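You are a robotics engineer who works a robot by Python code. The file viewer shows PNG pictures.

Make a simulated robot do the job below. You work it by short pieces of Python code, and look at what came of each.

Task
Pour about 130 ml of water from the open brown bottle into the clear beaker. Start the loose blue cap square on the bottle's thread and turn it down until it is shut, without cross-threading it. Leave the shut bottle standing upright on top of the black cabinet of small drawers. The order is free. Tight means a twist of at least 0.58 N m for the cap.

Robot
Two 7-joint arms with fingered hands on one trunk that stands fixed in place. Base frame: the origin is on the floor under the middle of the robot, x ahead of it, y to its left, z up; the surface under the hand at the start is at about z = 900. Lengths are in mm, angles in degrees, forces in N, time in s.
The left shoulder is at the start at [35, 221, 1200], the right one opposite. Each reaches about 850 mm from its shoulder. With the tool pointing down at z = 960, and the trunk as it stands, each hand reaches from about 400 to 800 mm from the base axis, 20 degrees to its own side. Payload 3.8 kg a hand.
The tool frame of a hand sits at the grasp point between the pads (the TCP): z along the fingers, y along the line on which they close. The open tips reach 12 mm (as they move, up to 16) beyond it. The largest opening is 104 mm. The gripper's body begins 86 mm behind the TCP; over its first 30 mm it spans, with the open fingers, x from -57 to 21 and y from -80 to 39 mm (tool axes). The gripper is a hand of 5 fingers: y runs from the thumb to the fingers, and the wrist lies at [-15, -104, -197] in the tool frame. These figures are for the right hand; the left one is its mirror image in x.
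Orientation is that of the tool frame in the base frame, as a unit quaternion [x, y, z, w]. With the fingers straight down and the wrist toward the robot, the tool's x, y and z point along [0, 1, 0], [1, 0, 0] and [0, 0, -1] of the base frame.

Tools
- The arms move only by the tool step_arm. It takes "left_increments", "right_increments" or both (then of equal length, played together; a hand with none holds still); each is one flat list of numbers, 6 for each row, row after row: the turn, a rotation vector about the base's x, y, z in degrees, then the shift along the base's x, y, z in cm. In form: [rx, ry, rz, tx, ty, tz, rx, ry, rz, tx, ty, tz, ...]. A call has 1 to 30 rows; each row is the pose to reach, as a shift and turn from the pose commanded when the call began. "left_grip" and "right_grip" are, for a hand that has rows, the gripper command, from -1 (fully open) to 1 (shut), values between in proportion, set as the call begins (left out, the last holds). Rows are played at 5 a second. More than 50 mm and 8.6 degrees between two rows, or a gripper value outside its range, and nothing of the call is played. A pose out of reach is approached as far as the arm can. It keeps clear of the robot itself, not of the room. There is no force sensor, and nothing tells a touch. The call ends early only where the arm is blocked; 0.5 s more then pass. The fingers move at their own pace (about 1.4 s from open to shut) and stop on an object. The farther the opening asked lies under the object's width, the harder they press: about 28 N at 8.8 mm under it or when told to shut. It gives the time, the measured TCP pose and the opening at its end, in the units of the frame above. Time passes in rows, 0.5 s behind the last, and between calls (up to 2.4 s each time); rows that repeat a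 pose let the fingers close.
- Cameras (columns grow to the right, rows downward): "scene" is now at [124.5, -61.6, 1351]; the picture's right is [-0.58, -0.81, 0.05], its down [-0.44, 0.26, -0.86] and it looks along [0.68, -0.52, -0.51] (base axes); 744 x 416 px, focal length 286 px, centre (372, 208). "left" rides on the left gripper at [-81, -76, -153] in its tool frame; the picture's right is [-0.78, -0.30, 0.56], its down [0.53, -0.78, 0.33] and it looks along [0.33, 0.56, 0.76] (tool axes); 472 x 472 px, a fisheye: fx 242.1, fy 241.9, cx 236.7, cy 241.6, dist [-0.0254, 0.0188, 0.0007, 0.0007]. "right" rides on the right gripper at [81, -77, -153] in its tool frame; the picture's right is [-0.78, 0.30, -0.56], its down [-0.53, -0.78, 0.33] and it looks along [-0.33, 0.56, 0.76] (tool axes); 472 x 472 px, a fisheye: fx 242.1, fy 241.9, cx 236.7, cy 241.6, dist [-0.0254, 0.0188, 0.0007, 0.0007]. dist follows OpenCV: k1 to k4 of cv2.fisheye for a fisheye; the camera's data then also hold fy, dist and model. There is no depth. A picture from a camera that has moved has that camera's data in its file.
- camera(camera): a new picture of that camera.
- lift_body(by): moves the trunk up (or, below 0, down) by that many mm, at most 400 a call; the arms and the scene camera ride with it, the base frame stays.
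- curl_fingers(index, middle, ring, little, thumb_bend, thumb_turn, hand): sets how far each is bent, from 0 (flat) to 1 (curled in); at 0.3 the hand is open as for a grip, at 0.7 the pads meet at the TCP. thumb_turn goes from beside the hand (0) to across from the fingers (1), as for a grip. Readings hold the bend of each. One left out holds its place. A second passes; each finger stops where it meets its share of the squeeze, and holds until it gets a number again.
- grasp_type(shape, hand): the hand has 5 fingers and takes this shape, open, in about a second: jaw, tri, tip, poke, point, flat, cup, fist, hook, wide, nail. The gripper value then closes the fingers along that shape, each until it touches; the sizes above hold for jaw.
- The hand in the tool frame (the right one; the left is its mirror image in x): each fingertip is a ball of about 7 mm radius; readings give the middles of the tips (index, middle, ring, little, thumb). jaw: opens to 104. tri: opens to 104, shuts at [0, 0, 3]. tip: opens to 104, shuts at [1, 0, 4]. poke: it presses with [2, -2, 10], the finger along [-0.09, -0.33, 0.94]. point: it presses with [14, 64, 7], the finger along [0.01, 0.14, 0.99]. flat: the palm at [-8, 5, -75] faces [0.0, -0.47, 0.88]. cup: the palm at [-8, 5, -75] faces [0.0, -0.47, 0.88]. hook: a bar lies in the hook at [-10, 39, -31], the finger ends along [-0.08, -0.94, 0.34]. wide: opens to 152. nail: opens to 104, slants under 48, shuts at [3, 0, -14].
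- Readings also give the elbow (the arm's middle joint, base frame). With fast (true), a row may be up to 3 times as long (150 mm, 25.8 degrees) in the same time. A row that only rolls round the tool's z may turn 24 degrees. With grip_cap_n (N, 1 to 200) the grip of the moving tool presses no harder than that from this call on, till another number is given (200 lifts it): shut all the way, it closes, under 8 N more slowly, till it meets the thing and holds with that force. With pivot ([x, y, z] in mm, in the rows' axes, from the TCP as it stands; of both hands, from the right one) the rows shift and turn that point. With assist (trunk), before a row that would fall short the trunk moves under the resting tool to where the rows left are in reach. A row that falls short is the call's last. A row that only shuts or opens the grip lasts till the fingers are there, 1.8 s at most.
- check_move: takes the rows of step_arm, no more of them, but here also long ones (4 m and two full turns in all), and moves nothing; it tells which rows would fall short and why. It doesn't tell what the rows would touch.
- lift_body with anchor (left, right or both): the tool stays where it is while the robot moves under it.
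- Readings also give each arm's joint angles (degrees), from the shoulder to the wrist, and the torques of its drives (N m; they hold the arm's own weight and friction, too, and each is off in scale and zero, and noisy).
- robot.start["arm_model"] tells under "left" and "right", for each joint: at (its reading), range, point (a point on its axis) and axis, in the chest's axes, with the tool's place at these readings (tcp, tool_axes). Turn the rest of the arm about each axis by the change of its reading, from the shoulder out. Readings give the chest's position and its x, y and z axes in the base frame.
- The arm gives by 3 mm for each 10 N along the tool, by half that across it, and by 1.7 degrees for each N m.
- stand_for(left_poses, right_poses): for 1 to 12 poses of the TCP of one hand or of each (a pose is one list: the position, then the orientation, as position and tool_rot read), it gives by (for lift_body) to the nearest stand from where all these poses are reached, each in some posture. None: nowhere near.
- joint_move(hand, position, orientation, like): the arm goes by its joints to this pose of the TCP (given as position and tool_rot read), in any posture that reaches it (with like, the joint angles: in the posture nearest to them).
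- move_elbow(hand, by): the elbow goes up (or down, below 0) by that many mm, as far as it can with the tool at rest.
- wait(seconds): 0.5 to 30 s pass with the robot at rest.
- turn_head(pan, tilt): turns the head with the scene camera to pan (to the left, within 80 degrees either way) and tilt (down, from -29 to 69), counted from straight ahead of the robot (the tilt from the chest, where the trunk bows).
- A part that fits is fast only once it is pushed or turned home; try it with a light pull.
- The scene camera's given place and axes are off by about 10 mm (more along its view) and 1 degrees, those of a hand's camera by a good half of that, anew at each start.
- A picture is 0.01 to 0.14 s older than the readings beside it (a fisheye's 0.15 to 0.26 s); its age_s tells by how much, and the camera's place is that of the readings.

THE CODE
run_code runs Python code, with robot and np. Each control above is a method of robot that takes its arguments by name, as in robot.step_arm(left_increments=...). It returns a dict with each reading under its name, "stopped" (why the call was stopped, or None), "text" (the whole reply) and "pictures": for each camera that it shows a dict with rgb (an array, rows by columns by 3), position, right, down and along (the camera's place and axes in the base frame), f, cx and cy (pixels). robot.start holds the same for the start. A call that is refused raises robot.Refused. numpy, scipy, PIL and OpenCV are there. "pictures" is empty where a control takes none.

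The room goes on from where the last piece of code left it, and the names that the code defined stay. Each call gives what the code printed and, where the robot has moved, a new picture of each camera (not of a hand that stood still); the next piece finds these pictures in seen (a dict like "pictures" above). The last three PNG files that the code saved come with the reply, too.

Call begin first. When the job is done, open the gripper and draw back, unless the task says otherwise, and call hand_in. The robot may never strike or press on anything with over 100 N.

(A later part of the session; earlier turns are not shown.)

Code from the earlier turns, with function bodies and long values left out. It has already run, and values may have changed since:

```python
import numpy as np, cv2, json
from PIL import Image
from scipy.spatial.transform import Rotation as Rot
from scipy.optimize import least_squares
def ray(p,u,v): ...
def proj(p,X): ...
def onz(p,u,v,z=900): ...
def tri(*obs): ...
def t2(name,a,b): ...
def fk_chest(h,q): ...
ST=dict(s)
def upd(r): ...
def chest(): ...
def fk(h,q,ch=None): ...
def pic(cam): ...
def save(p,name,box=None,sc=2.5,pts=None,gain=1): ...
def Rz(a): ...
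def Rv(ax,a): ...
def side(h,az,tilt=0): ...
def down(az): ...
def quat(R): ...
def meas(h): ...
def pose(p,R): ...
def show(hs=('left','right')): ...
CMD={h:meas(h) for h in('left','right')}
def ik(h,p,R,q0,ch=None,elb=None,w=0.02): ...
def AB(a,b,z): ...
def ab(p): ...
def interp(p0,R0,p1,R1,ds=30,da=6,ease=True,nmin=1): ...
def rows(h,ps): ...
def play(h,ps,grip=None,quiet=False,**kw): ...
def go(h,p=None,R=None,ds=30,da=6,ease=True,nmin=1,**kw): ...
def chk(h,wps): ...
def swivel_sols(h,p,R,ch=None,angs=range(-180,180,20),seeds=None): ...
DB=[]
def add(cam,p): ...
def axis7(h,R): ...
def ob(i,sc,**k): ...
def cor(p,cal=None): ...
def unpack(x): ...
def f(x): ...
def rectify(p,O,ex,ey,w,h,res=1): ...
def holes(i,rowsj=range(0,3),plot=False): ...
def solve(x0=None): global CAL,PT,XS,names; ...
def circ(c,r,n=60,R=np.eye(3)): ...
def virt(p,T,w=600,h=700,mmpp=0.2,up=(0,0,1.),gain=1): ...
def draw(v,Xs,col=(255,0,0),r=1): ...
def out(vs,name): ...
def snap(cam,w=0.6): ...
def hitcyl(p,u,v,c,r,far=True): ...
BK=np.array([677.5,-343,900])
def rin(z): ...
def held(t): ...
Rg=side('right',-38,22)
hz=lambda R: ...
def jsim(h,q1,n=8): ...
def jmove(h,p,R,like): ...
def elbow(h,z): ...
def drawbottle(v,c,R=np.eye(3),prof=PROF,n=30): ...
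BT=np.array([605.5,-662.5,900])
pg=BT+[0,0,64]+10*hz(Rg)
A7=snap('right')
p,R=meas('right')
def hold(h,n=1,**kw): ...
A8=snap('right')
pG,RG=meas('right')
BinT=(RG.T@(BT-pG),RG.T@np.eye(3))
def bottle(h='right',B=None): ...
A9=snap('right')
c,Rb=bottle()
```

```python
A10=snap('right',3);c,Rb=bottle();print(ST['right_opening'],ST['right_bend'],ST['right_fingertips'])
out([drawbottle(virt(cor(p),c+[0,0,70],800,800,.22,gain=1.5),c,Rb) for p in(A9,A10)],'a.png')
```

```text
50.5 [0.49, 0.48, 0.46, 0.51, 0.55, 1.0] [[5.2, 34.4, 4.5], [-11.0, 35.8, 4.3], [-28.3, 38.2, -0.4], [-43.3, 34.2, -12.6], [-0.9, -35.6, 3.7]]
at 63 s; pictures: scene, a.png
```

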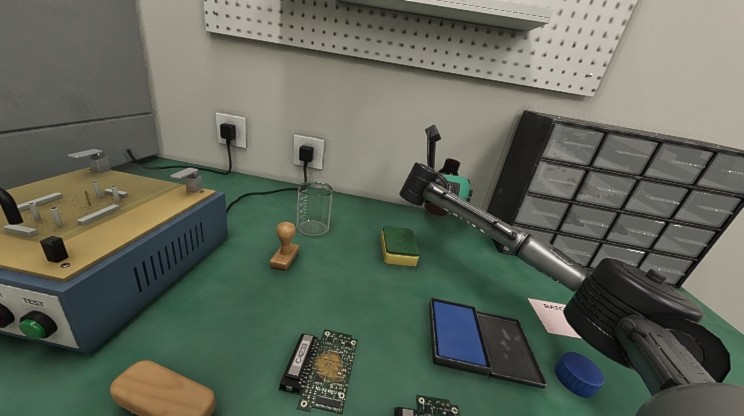

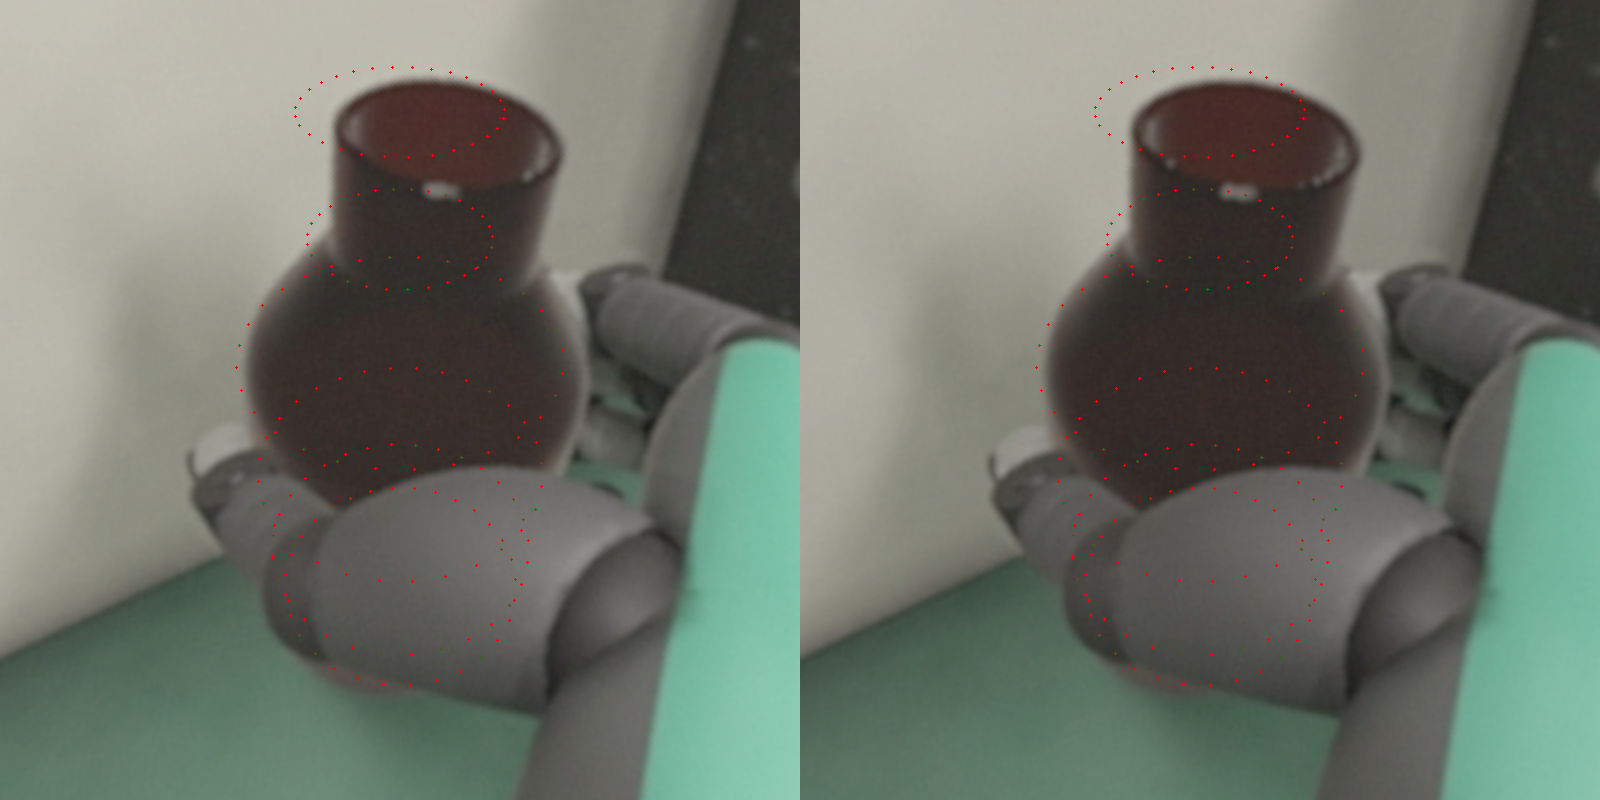

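```python
PZ=np.array([0,1.5,5,80,86,92,112,136.]);PR=np.array([31,33.5,35,35,34.5,32,18.2,18.2])
def silres(o,d,c,R,PZ=PZ,PR=PR):
    # signed distance of a ray from a body of revolution
    o=R.T@(o-c);d=R.T@d;t0=-(o[:2]@d[:2])/(d[:2]@d[:2]);t=t0+np.linspace(-70,70,561);P=o+t[:,None]*d
    rr=np.hypot(P[:,0],P[:,1]);sd=np.maximum.reduce([rr-np.interp(P[:,2],PZ,PR),P[:,2]-PZ[-1],PZ[0]-P[:,2]]);return sd.min()
def rimres(o,d,c,R,z,r):
    C=circ(c+R[:,2]*z,r,360,R);w=np.cross(C-o,d);k=np.argmin(np.linalg.norm(w,axis=1))
    n=np.cross(C[(k+1)%360]-C[k-1],d);n/=np.linalg.norm(n);return (C[k]-o)@n
def fitb(views,c0,R0,wp=0.05,wr=0.05,PZ=PZ,PR=PR,rr=17.2):
    rs=[([ray(v,*q) for q in sil],[ray(v,*q) for q in rim],w) for v,sil,rim,w in views]
    def P(x):
        R=Rot.from_rotvec(R0@np.radians([x[3],x[4],0])).as_matrix()@R0
        return c0+R0[:,2]*PZ[-1]/2+x[:3]-R[:,2]*PZ[-1]/2,R
    def f(x):
        c,R=P(x);e=[]
        for a,b,w in rs: e+=[w*silres(o,d,c,R,PZ,PR) for o,d in a]+[w*rimres(o,d,c,R,PZ[-1],rr) for o,d in b]
        return np.concatenate([e,wp*x[:3],wr*x[3:]])
    r=least_squares(f,np.zeros(5),loss='soft_l1',diff_step=None,x_scale=1,jac='3-point');print('fit',r.x,'res',r.fun[:-5]);return P(r.x)
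v7=virt(cor(A7),BT+[0,0,70],800,800,.22,gain=1.5)
c7,R7=fitb([(v7,[(284,115),(396,64),(292,200),(296,230),(260,280),(232,345),(233,400),(246,480),(280,630),(508,118),(501,200),(498,228),(540,280),(568,350),(564,420),(554,480),(390,697)],[(396,153),(330,143),(465,143)],1)],BT,np.eye(3))
print(c7,R7[:,2]*57.3)
v10=virt(cor(A10),c+[0,0,70],800,800,.22,gain=1.5)
c10,R10=fitb([(v10,[(332,128),(430,80),(560,157),(331,200),(329,235),(551,205),(541,262),(290,280),(255,335),(246,380),(249,420),(587,380),(582,425),(568,465),(380,696),(330,682)],[(440,190),(380,174),(510,188)],1)],c,Rb)
print(c10,R10[:,2]*57.3)
out([drawbottle(v7,c7,R7),drawbottle(v10,c10,R10)],'a.png')
```

```text
fit [-0.4  2.1  0.9  0.6  0.6] res [-0.1 -0.2  0.1 -0.   0.5 -0.3 -0.4  0.3  0.2 -0.2 -0.1 -0.2  0.7 -0.3  0.   0.2  0.   0.1 -0.   0.3]
[ 604.3 -659.7  900.9] [ 0.6 -0.6 57.3]
fit [-3.5  3.7 -1.5  0.  -4.5] res [ 0.2  0.6 -0.   0.1  0.4  0.3  0.9  0.5 -0.1 -0.  -0.3  0.  -0.2 -0.5  0.4 -2.3  0.3  0.3  0.4]
[ 602.5 -655.6  927.6] [-4.5 -0.  57.1]
at 63 s; pictures: a.png
```

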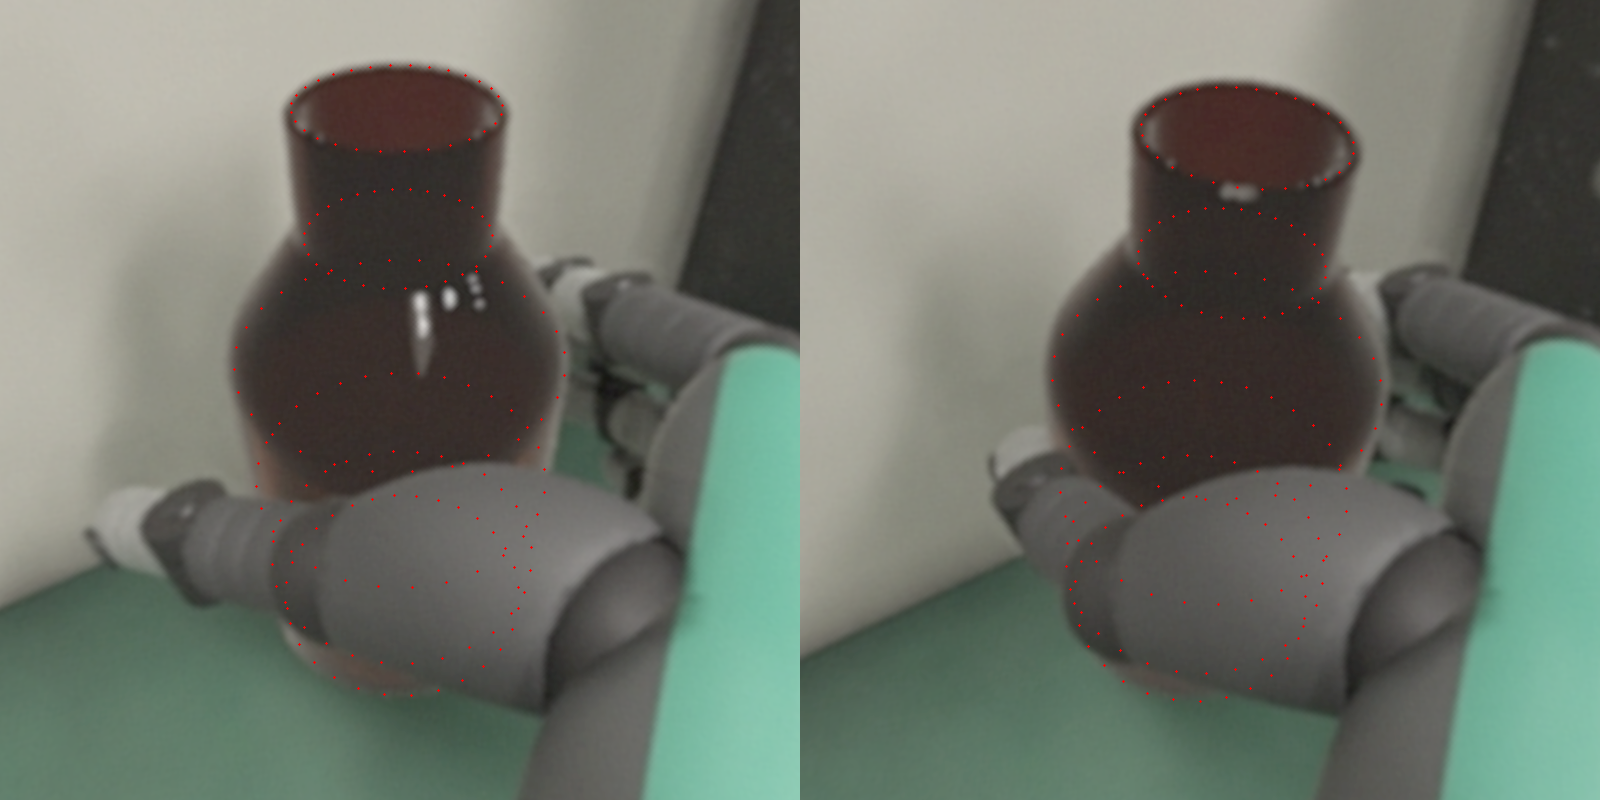

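```python
def setB(c,Rb,h='right'):
    p,R=meas(h);return (R.T@(c-p),R.T@Rb)
BinT=setB(c10,R10)
def upright(az7,B=None,h='right'):
    """tool orientation that holds the bottle upright, joint-7 axis at azimuth az7"""
    B=B or BinT;u=B[1][:,2];a=np.array([0,.602,.7986]);a=a-u*(a@u);a/=np.linalg.norm(a)
    return Rz(az7)@np.array([a,np.cross(u,a),u])
PHI=85;AZ7=-8
dP=np.array([np.cos(np.radians(PHI)),np.sin(np.radians(PHI)),0]);nP=np.cross([0,0,1.],dP)
def pourpose(th,off=None,lz=None,lat=0):
    R0=upright(AZ7);lipT=BinT[0]+BinT[1][:,2]*136+R0.T@dP*16
    R=Rv(nP,th)@R0
    if off is None: off=np.interp(th,[0,30,50,65,90],[-100,-60,-28,-14,-13])
    if lz is None: lz=np.interp(th,[0,30,50,65,72,86],[1100,1068,1038,1020,1017,1013])
    L=BK+dP*off+nP*lat;L[2]=lz
    return L-R@lipT,R
zz=np.arange(0,137,2.);BS=np.vstack([circ([0,0,z],np.interp(z,PZ,PR),36) for z in zz])
RIM=np.vstack([circ(BK+[0,0,96],36,72),BK+[16.3,-35.5,96]])
from scipy.spatial.distance import cdist
for th in(0,15,30,40,50,60,65,72,80,86,92):
    p,R=pourpose(th);S=(BS@BinT[1].T+BinT[0])@R.T+p
    th_=p+R@[0,-36,3]
    print(th,'tcp',p,'rim clr %.1f'%cdist(S,RIM).min(),'low %.0f'%S[:,2].min(),'thumb',th_,'cam',p+R@[81,-77,-153],'wr',p+R@[-15,-104,-197])
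for th in(0,80):
  for a,q,e in swivel_sols('right',*pourpose(th),angs=[-100,-85,-70],seeds=[[40,60,-10,90,0,-40,150]]): print(th,a,q,e)
```

```text
0 tcp [ 681.1 -451.1 1028.8] rim clr 45.2 low 964 thumb [ 663.9 -419.4 1025.6] cam [ 549.  -435.8 1163.8] wr [ 468. -460. 1095.]
15 tcp [ 681.2 -449.3 1017.1] rim clr 46.5 low 949 thumb [ 663.9 -419.5 1006.3] cam [ 552.2 -399.3 1146.6] wr [ 469.8 -440.2 1088.2]
30 tcp [ 681.5 -445.7 1010. ] rim clr 38.3 low 943 thumb [ 663.9 -419.7  992.2] cam [ 555.3 -363.7 1125.1] wr [ 471.7 -418.  1081.1]
40 tcp [ 682.1 -439.2 1003.2] rim clr 27.1 low 939 thumb [ 664.2 -416.6  981.4] cam [ 557.6 -338.3 1104.2] wr [ 473.3 -399.3 1071.5]
50 tcp [ 682.8 -431.1  997.9] rim clr 15.5 low 938 thumb [ 664.5 -412.6  972.8] cam [ 559.7 -314.1 1081.8] wr [ 475.  -379.7 1061.5]
60 tcp [ 683.1 -427.8  996.8] rim clr 9.3 low 944 thumb [ 664.4 -413.9  969.2] cam [ 561.1 -297.9 1061.1] wr [ 476.2 -365.9 1053.6]
65 tcp [ 683.3 -425.5  996.6] rim clr 5.4 low 947 thumb [ 664.4 -414.   968. ] cam [ 561.8 -290.4 1050.3] wr [ 476.9 -358.8 1049.4]
72 tcp [ 683.1 -427.5 1002. ] rim clr 7.1 low 959 thumb [ 663.9 -419.6  972.4] cam [ 562.1 -286.9 1040.2] wr [ 477.2 -354.8 1048.6]
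80 tcp [ 683.  -428.6 1009.6] rim clr 9.6 low 974 thumb [ 663.5 -424.8  979.5] cam [ 562.3 -283.9 1029.4] wr [ 477.6 -350.  1048.1]
86 tcp [ 683.  -428.5 1015.4] rim clr 11.1 low 985 thumb [ 663.2 -427.9  985.2] cam [ 562.4 -282.5 1021.1] wr [ 478.  -346.2 1047.4]
92 tcp [ 683.1 -427.7 1022.8] rim clr 13.9 low 996 thumb [ 663.  -430.2  992.9] cam [ 562.5 -281.8 1014.4] wr [ 478.3 -342.4 1047.9]
0 -100 [ 158.    78.  -147.    96.4   45.4  -24.7  129.5] [ 142.  -504.2 1114.9]
0 -85 [ 90.5  82.5 -71.1  96.4  48.1 -32.3 114.7] [ 143.5 -507.7 1061.5]
0 -70 [ 48.7  73.7 -20.6  96.4  47.2 -40.1 102.6] [ 152.4 -499.2 1008. ]
80 -100 [ 127.7   72.7 -120.7  106.2   -1.5  -55.3   93. ] [ 185.  -493.  1098.7]
80 -85 [ 83.1  73.9 -69.7 106.2  -3.4 -54.8  79.2] [ 181.6 -494.7 1039. ]
80 -70 [ 54.1  65.9 -34.1 106.2  -5.1 -53.9  65.2] [ 182.9 -481.5  980.8]
at 63 s; pictures: none, as the robot has not moved
```

```python
print('stamp',tri((cor(DB[10]),39.7,304),(cor(DB[0]),299,246.5)))
LZ=lambda th:np.interp(th,[0,30,50,65,72,86],[1100,1070,1041,1024,1020,1014])
pp_=lambda th,**k:pourpose(th,lz=k.pop('lz',LZ(th)),**k)
p0,R0_=pp_(0)
w1=(np.array([595,-600,1030.]),upright(-60))
chk('right',[w1,(p0,R0_),pp_(30),pp_(65),pp_(90)])
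go('right',*w1,ds=15,da=4)
go('right',p0,R0_,ds=15,da=4)
A11=snap('right');c,Rb=bottle();Sx=snap('scene',0)
out([drawbottle(virt(cor(p),c+[0,0,70],800,800,.22,gain=1.5),c,Rb) for p in(A11,Sx)],'a.png')
```

```text
stamp (array([ 598.8, -246.9,  963.1]), array([0.4, 0.4]))
every row is in reach
right fingertips at the last pose, as now bent (base frame): [[709.0, -425.0, 1044.0], [704.0, -440.0, 1051.0], [696.0, -452.0, 1061.0], [679.0, -459.0, 1068.0], [663.0, -429.0, 991.0]]
right [ 595.6 -599.5 1029.8] dp [ 0.6  0.5 -0.2] dr [-0.1  0.   0.1] open 50.4 q [73.6, 83.0, -52.9, 102.1, 18.0, -80.9, 150.0] elb [135.5, -509.1, 1056.1]
t 64.9 chest [38.3, -0.8, 1076.8] 13.7 None
right [ 681.7 -452.6 1029.4] dp [ 0.6 -1.5  0.6] dr [ 0.3 -0.1 -0.2] open 50.4 q [72.8, 81.3, -51.4, 96.6, 47.9, -34.3, 112.2] elb [147.6, -507.0, 1048.1]
t 68.7 chest [38.5, -0.7, 1076.8] 13.7 None
at 69 s; pictures: scene, right, a.png
```

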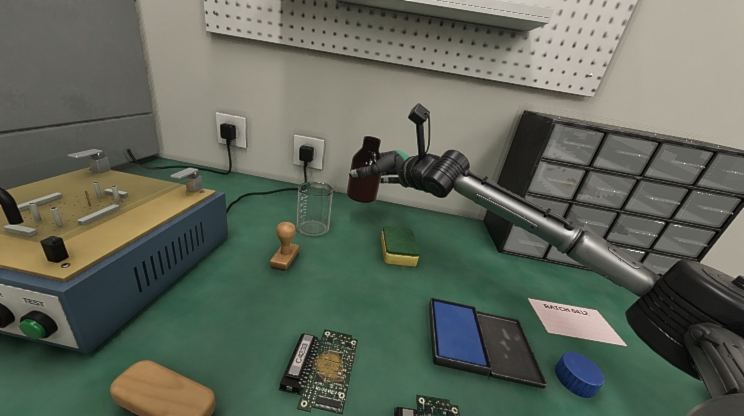

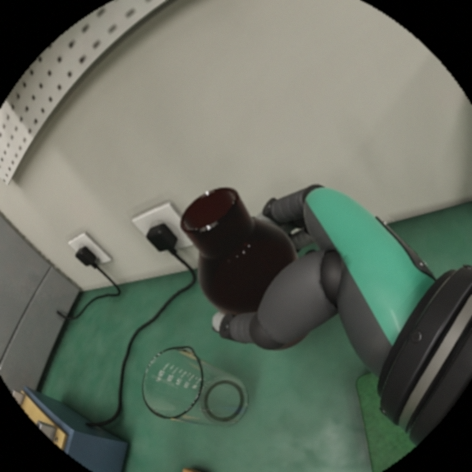

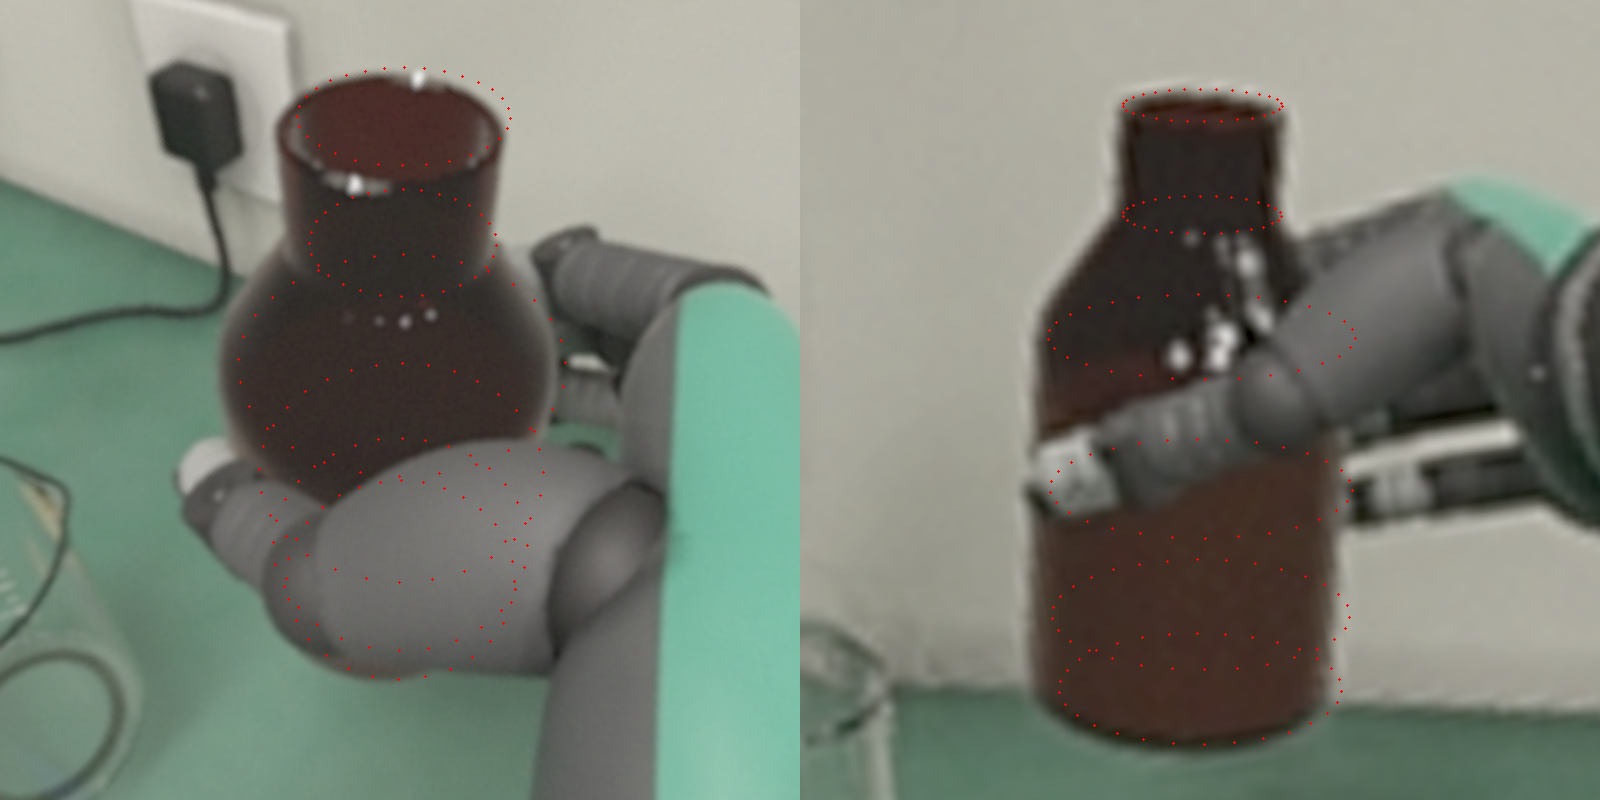

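```python
def camT(p,h='right'):
    P,R=meas(h);return R.T@(p['position']-P),R.T@np.column_stack([p['right'],p['down'],p['along']])
for k in range(4):
    upd(robot.wait(seconds=.5));p=pic('right');a,b=camT(p);print(ST['right_position'],ST['right_tool_rot'],p['position'],a.round(2).tolist(),b.T.round(4).tolist())
a=save(A10,None,(160,170,320,360),5,gain=1.5);b=save(p,None,(160,170,320,360),5,gain=1.5);Image.fromarray(np.hstack([a,b])).save('a.png')
```

```text
[681.6, -452.6, 1029.2] [0.808, 0.249, 0.518, -0.129] [ 548.8 -434.6 1163.8] [81.13, -79.7, -152.13] [[-0.7754, 0.2959, -0.5577], [-0.5352, -0.7767, 0.3321], [-0.3348, 0.5559, 0.7607]]
[681.6, -452.6, 1029.2] [0.808, 0.249, 0.518, -0.129] [ 548.8 -434.5 1163.8] [81.15, -79.79, -152.08] [[-0.7755, 0.296, -0.5576], [-0.5352, -0.7767, 0.3321], [-0.3348, 0.5559, 0.7607]]
[681.6, -452.6, 1029.2] [0.808, 0.249, 0.518, -0.129] [ 548.8 -434.5 1163.8] [81.15, -79.79, -152.08] [[-0.7755, 0.296, -0.5576], [-0.5352, -0.7767, 0.3321], [-0.3348, 0.5559, 0.7607]]
[681.6, -452.6, 1029.2] [0.808, 0.249, 0.518, -0.129] [ 548.8 -434.5 1163.8] [81.15, -79.79, -152.08] [[-0.7755, 0.2961, -0.5576], [-0.5352, -0.7767, 0.3321], [-0.3348, 0.5559, 0.7607]]
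at 71 s; pictures: scene, a.png
```

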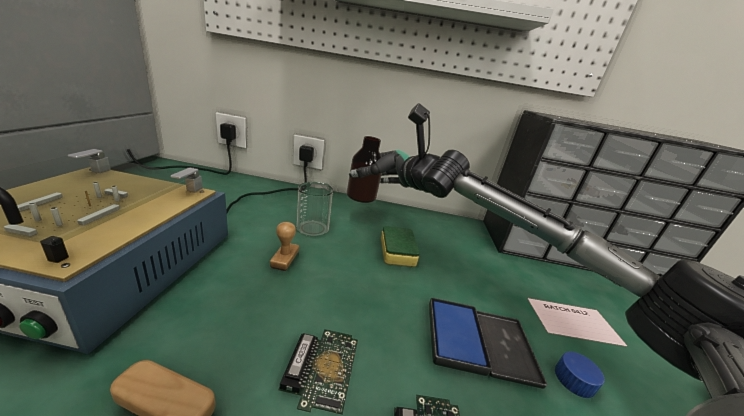

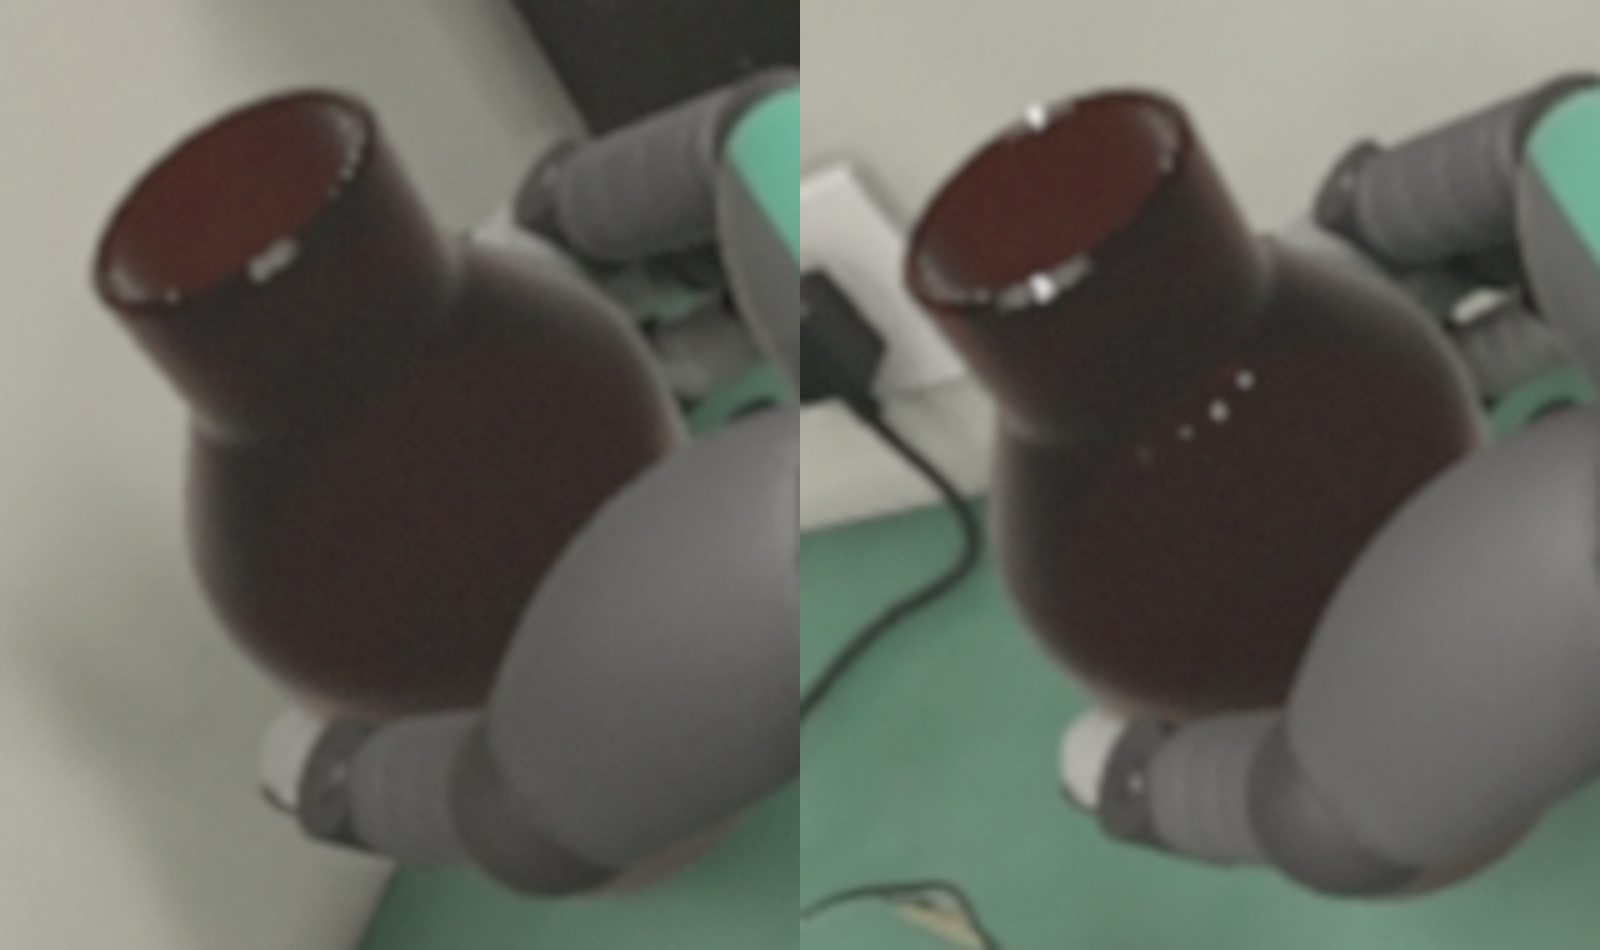

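```python
MOUNT={'right':(np.array([81,-77,-153.]),Rot.from_matrix(camT(p)[1]).as_matrix())}
def snap(cam,w=0.6):
    if w: upd(robot.wait(seconds=w))
    p=pic(cam)
    if cam!='scene':
        P,R=meas(cam);t,M=MOUNT[cam];Mc=Rot.from_matrix(np.column_stack([p['right'],p['down'],p['along']])).as_matrix()
        Re=Rot.from_matrix([R,Mc@M.T]).mean().as_matrix();Pe=(P+p['position']-Re@t)/2
        p=dict(p);p['raw']=p['position'];p['tcp']=(Pe,Re);p['position']=Pe+Re@t;p['right'],p['down'],p['along']=(Re@M).T
    return add(cam,p)
def inT(p,B): P,R=p['tcp'];return P+R@B[0],R@B[1]
def toT(p,c,Rb): P,R=p['tcp'];return R.T@(c-P),R.T@Rb
A12=snap('right',0)
v11=virt(cor(A11),c+[0,0,70],800,800,.22,gain=1.5);vS=virt(cor(Sx),c+[0,0,70],800,800,.22,gain=1.5)
sh=A12['position']-A11['position'];v11['position']=v11['position']+sh;print(sh)
c11,R11=fitb([(v11,[(276,133),(390,75),(505,135),(281,200),(286,235),(499,190),(493,232),(250,285),(219,365),(223,415),(530,275),(556,360),(549,420),(380,680)],[(355,184),(450,176),(310,168)],1),
 (vS,[(320,105),(488,105),(400,88),(318,190),(484,190),(270,265),(236,320),(232,400),(230,560),(230,680),(536,560),(532,680),(385,750),(290,735),(480,735)],[],.5)],c,Rb)
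BinT=toT(A12,c11,R11);print(BinT[0],BinT[1][:,2]*57.3,R11[:,2]*57.3)
def tiltpath(t0,t1,dt=2.5,**k):
    n=int(np.ceil(abs(t1-t0)/dt));return [pp_(t,**k) for t in np.linspace(t0,t1,n+1)[1:]]
go('right',*pp_(0),nmin=2)
play('right',tiltpath(0,50))
def look(name='a.png',w=0.6):
    a=snap('right',w);s_=snap('scene',0);c,Rb=inT(a,BinT);vs=[]
    for p in(a,s_):
        v=virt(cor(p),BK+[0,-25,80],850,900,.22,gain=1.4);draw(v,circ(BK+[0,0,95.5],34.5,36),(0,0,255));draw(v,circ(c+Rb[:,2]*136,17.2,24,Rb));draw(v,circ(c+Rb[:,2]*84,35,24,Rb));draw(v,circ(c+Rb[:,2]*2,33.5,24,Rb));vs.append(v)
    out(vs,name);print('tilt %.1f'%np.degrees(np.arccos(Rb[2,2])),'t',ST['time_s'],'open',ST['right_opening']);return a,s_,vs
a,s_,vs=look()
```

```text
[ 0.4 -1.4  0.2]
fit [-0.9  2.5 -0.3 -0.2 -1.5] res [ 0.1 -0.2 -0.2  0.3 -0.1  0.  -0.   0.  -0.9 -0.8  3.4  0.2 -0.3  0.5  1.2  0.5  1.  -0.1  0.1  0.3 -0.2 -0.3  0.8  0.7  0.4  0.4  0.2 -1.3 -1.2 -0.9 -0.6
 -1.2]
[-64.2  -6.6  15.5] [ 51.    3.7 -25.9] [-0.8 -1.5 57.3]
right [ 682.3 -453.7 1028.5] dp [ 0.8 -1.5 -0. ] dr [-0.1 -0.2 -0.2] open 50.6 q [73.3, 81.0, -51.4, 96.1, 48.8, -34.9, 109.3] elb [146.3, -510.6, 1049.1]
t 72.2 chest [38.5, -0.7, 1076.8] 13.7 None
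right [ 684.4 -431.7 1001. ] dp [ 1.1  0.3 -0.5] dr [ 0.1  0.1 -0.1] open 50.2 q [74.9, 75.1, -57.4, 104.2, 12.5, -50.7, 92.4] elb [169.5, -497.0, 1034.1]
t 76.6 chest [38.6, 0.7, 1078.1] 13.6 None
tilt 49.9 t 77.2 open 50.1
at 77 s; pictures: scene, right, a.png
```

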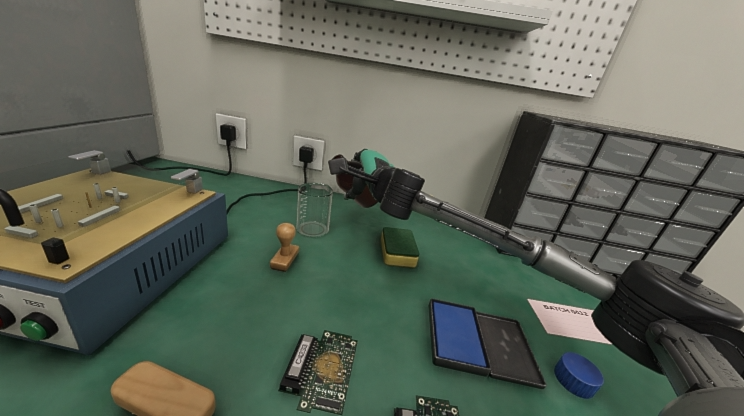

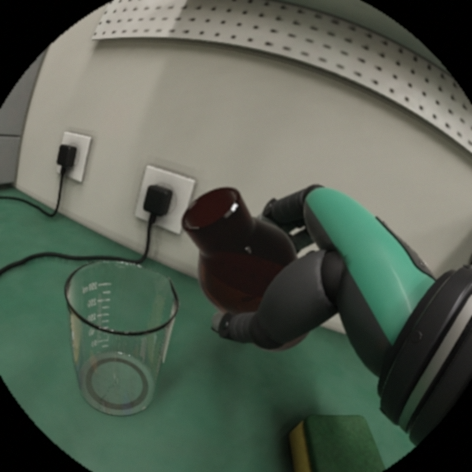

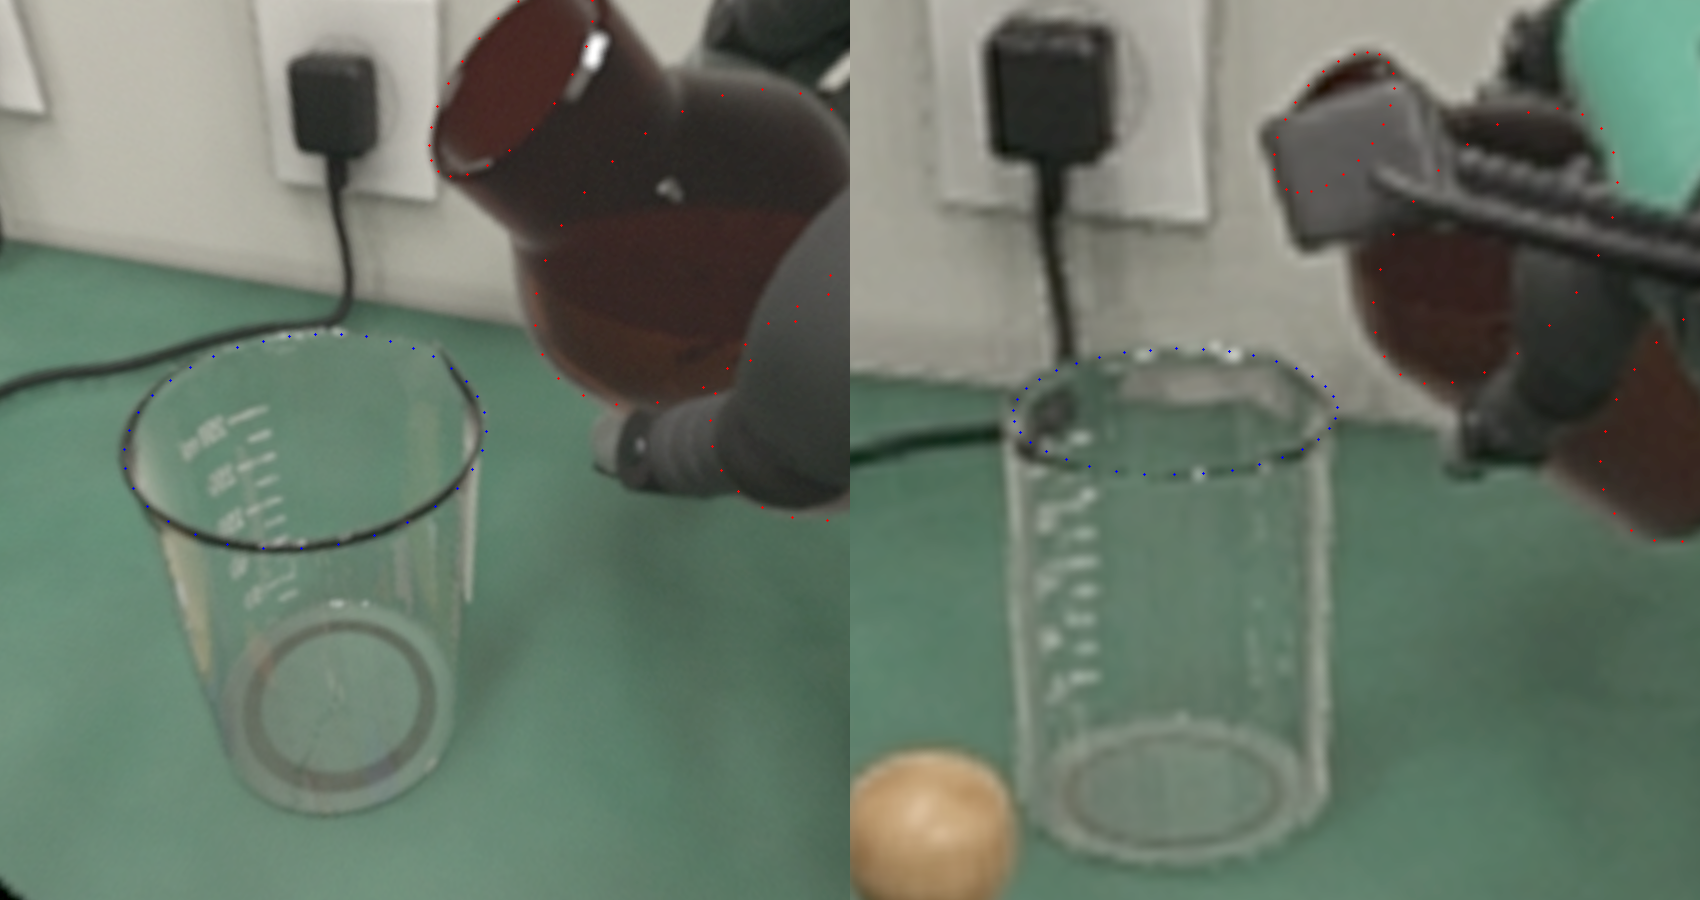

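```python
play('right',tiltpath(50,64,1.2))
a,s_,vs=look()
```

```text
right [ 683.3 -426.9 1001.7] dp [-0.5 -0.2  0.3] dr [-0.1  0.  -0.1] open 49.6 q [78.2, 73.9, -62.5, 105.7, 4.4, -54.1, 85.7] elb [177.2, -494.0, 1035.5]
t 80.0 chest [39.1, 0.2, 1076.2] 13.7 None
tilt 64.0 t 80.7 open 49.4
at 81 s; pictures: scene, right, a.png
```

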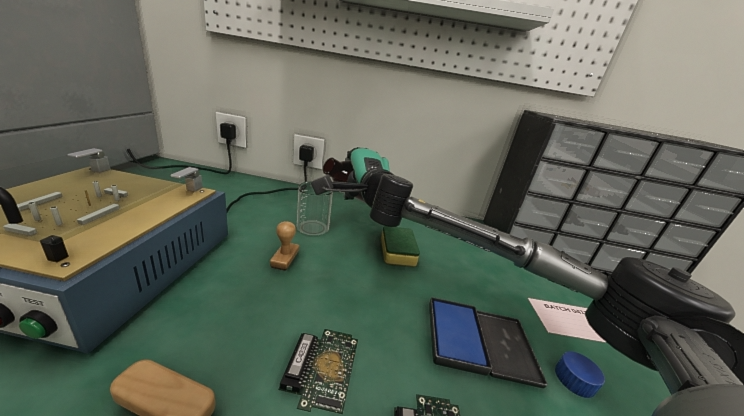

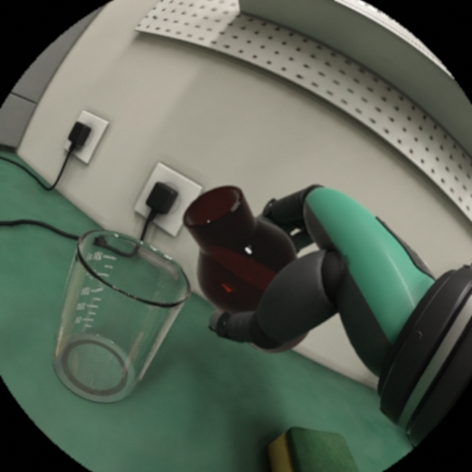

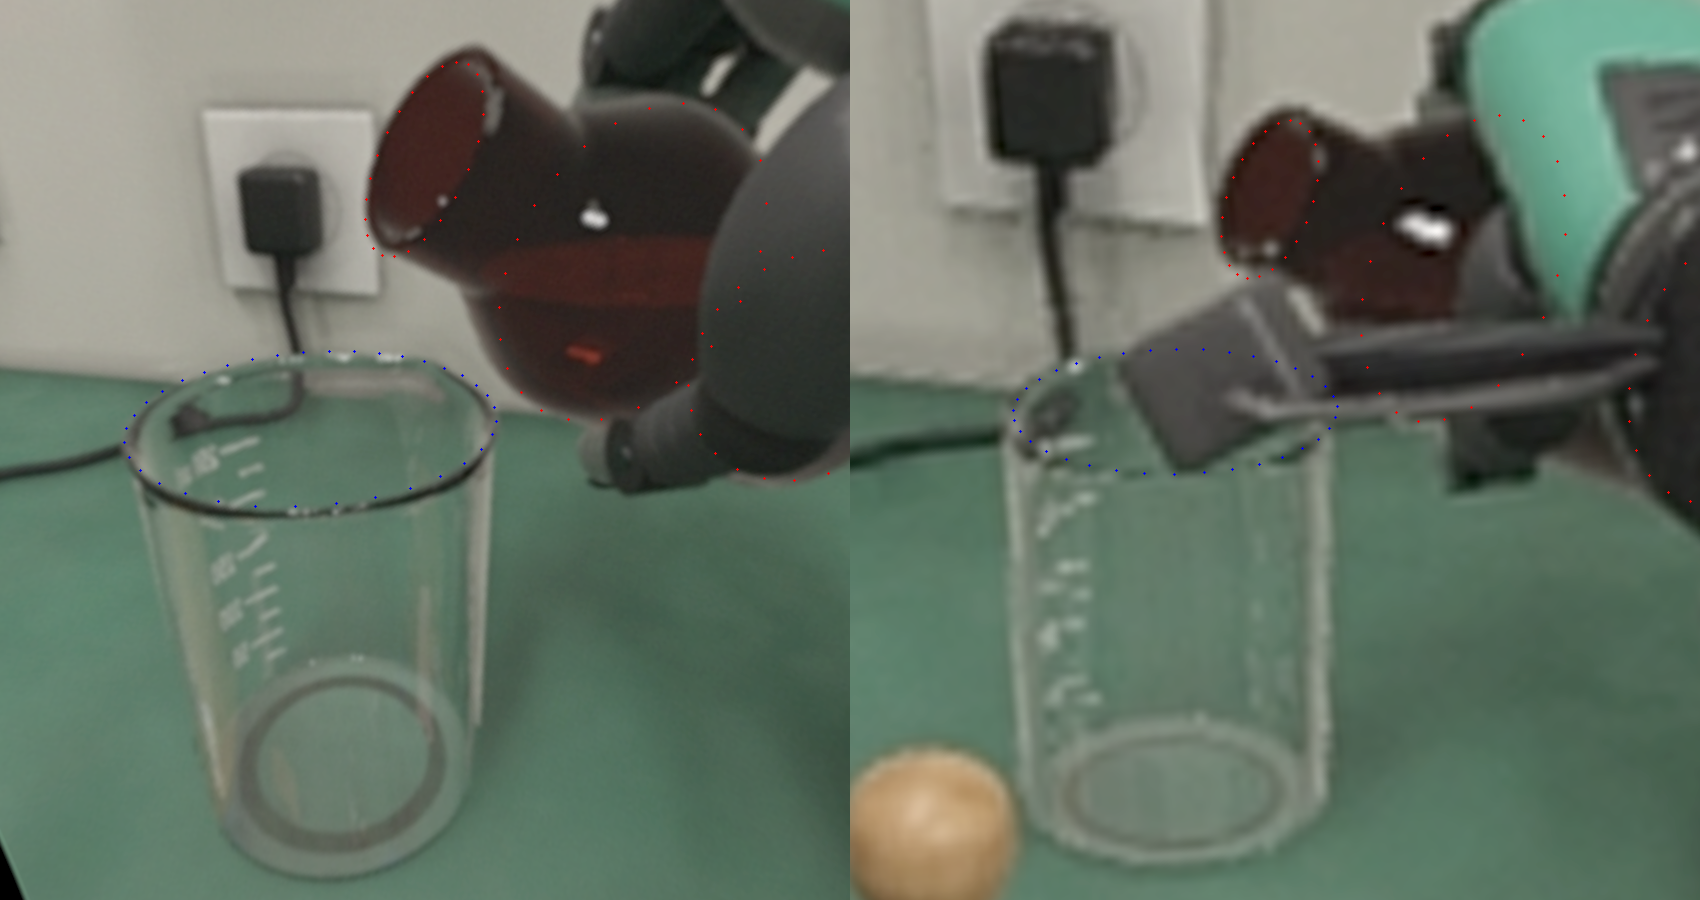

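```python
LZ=lambda th:np.interp(th,[0,30,50,64,72,86],[1100,1070,1041,1025,1018,1012])
OF=lambda th:np.interp(th,[0,30,50,64,72,90],[-100,-60,-28,-15,-12,-12])
pp_=lambda th,**k:pourpose(th,lz=k.pop('lz',LZ(th)),off=OF(th),**k)
play('right',tiltpath(64,72,1))
a,s_,vs=look()
```

```text
right [ 683.8 -425.9 1002.8] dp [ 0.   0.5 -1.1] dr [ 0.3  0.1 -0.2] open 49.3 q [78.3, 73.2, -63.3, 106.0, 0.4, -55.3, 81.1] elb [183.1, -491.9, 1030.7]
t 82.9 chest [39.0, 0.2, 1076.2] 13.7 None
tilt 71.7 t 83.5 open 49.3
at 84 s; pictures: scene, right, a.png
```

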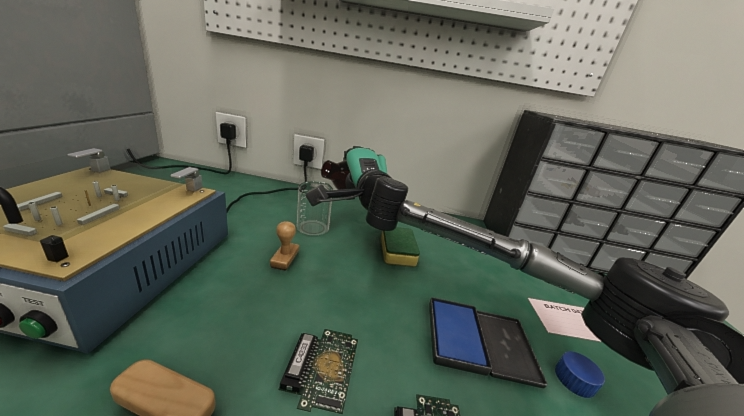

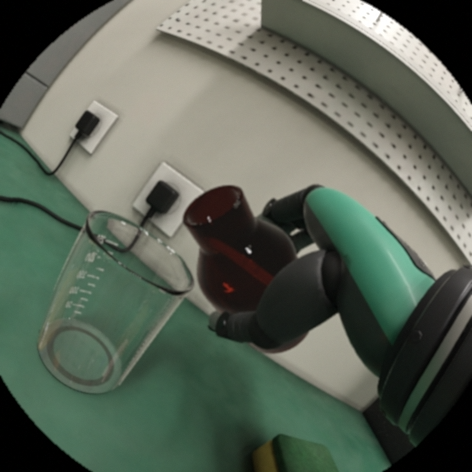

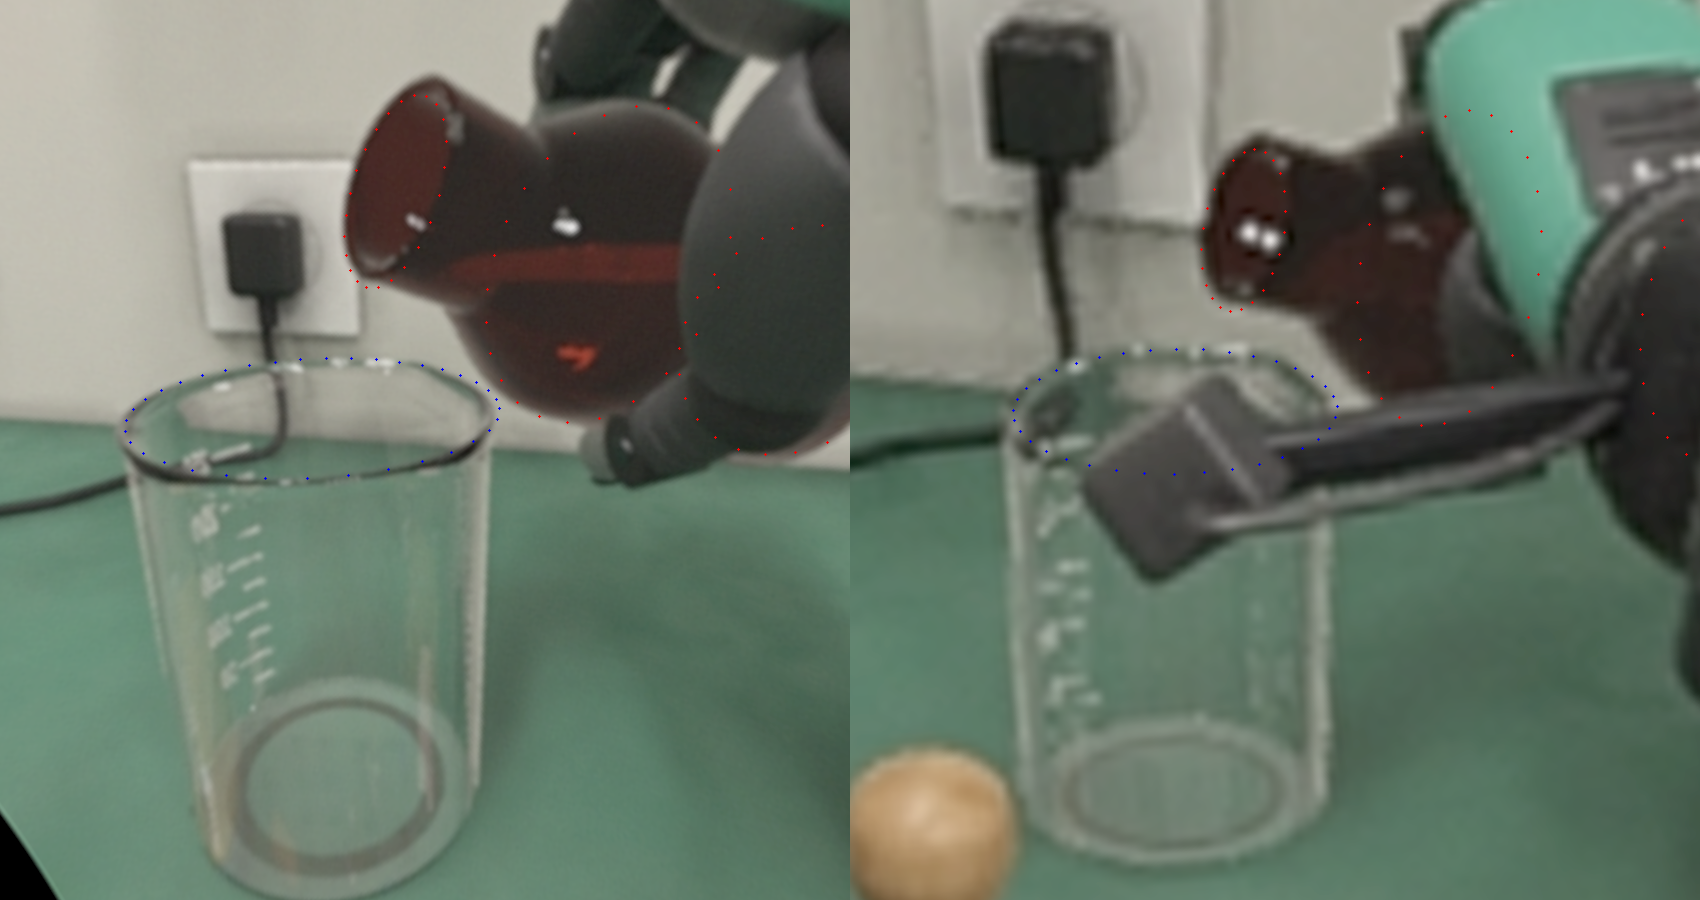

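```python
E72=a
play('right',tiltpath(72,82,1),quiet=True)
a,s_,vs=look('a.png',0)
a,s_,vs=look('b.png',0.6)
play('right',tiltpath(82,72,2.5))
a,s_,vs=look('c.png',1.5)
```

```text
tilt 81.6 t 85.7 open 49.3
tilt 81.7 t 89.0 open 49.3
right [ 684.2 -427.9 1004.9] dp [ 0.4 -1.5  1. ] dr [-0.  -0.1 -0.1] open 49.3 q [77.3, 73.1, -62.3, 106.0, -0.1, -55.1, 80.8] elb [183.4, -494.1, 1026.8]
t 92.9 chest [38.9, 0.2, 1076.2] 13.7 None
tilt 72.1 t 94.5 open 49.3
at 95 s; pictures: scene, a.png, b.png, c.png
```

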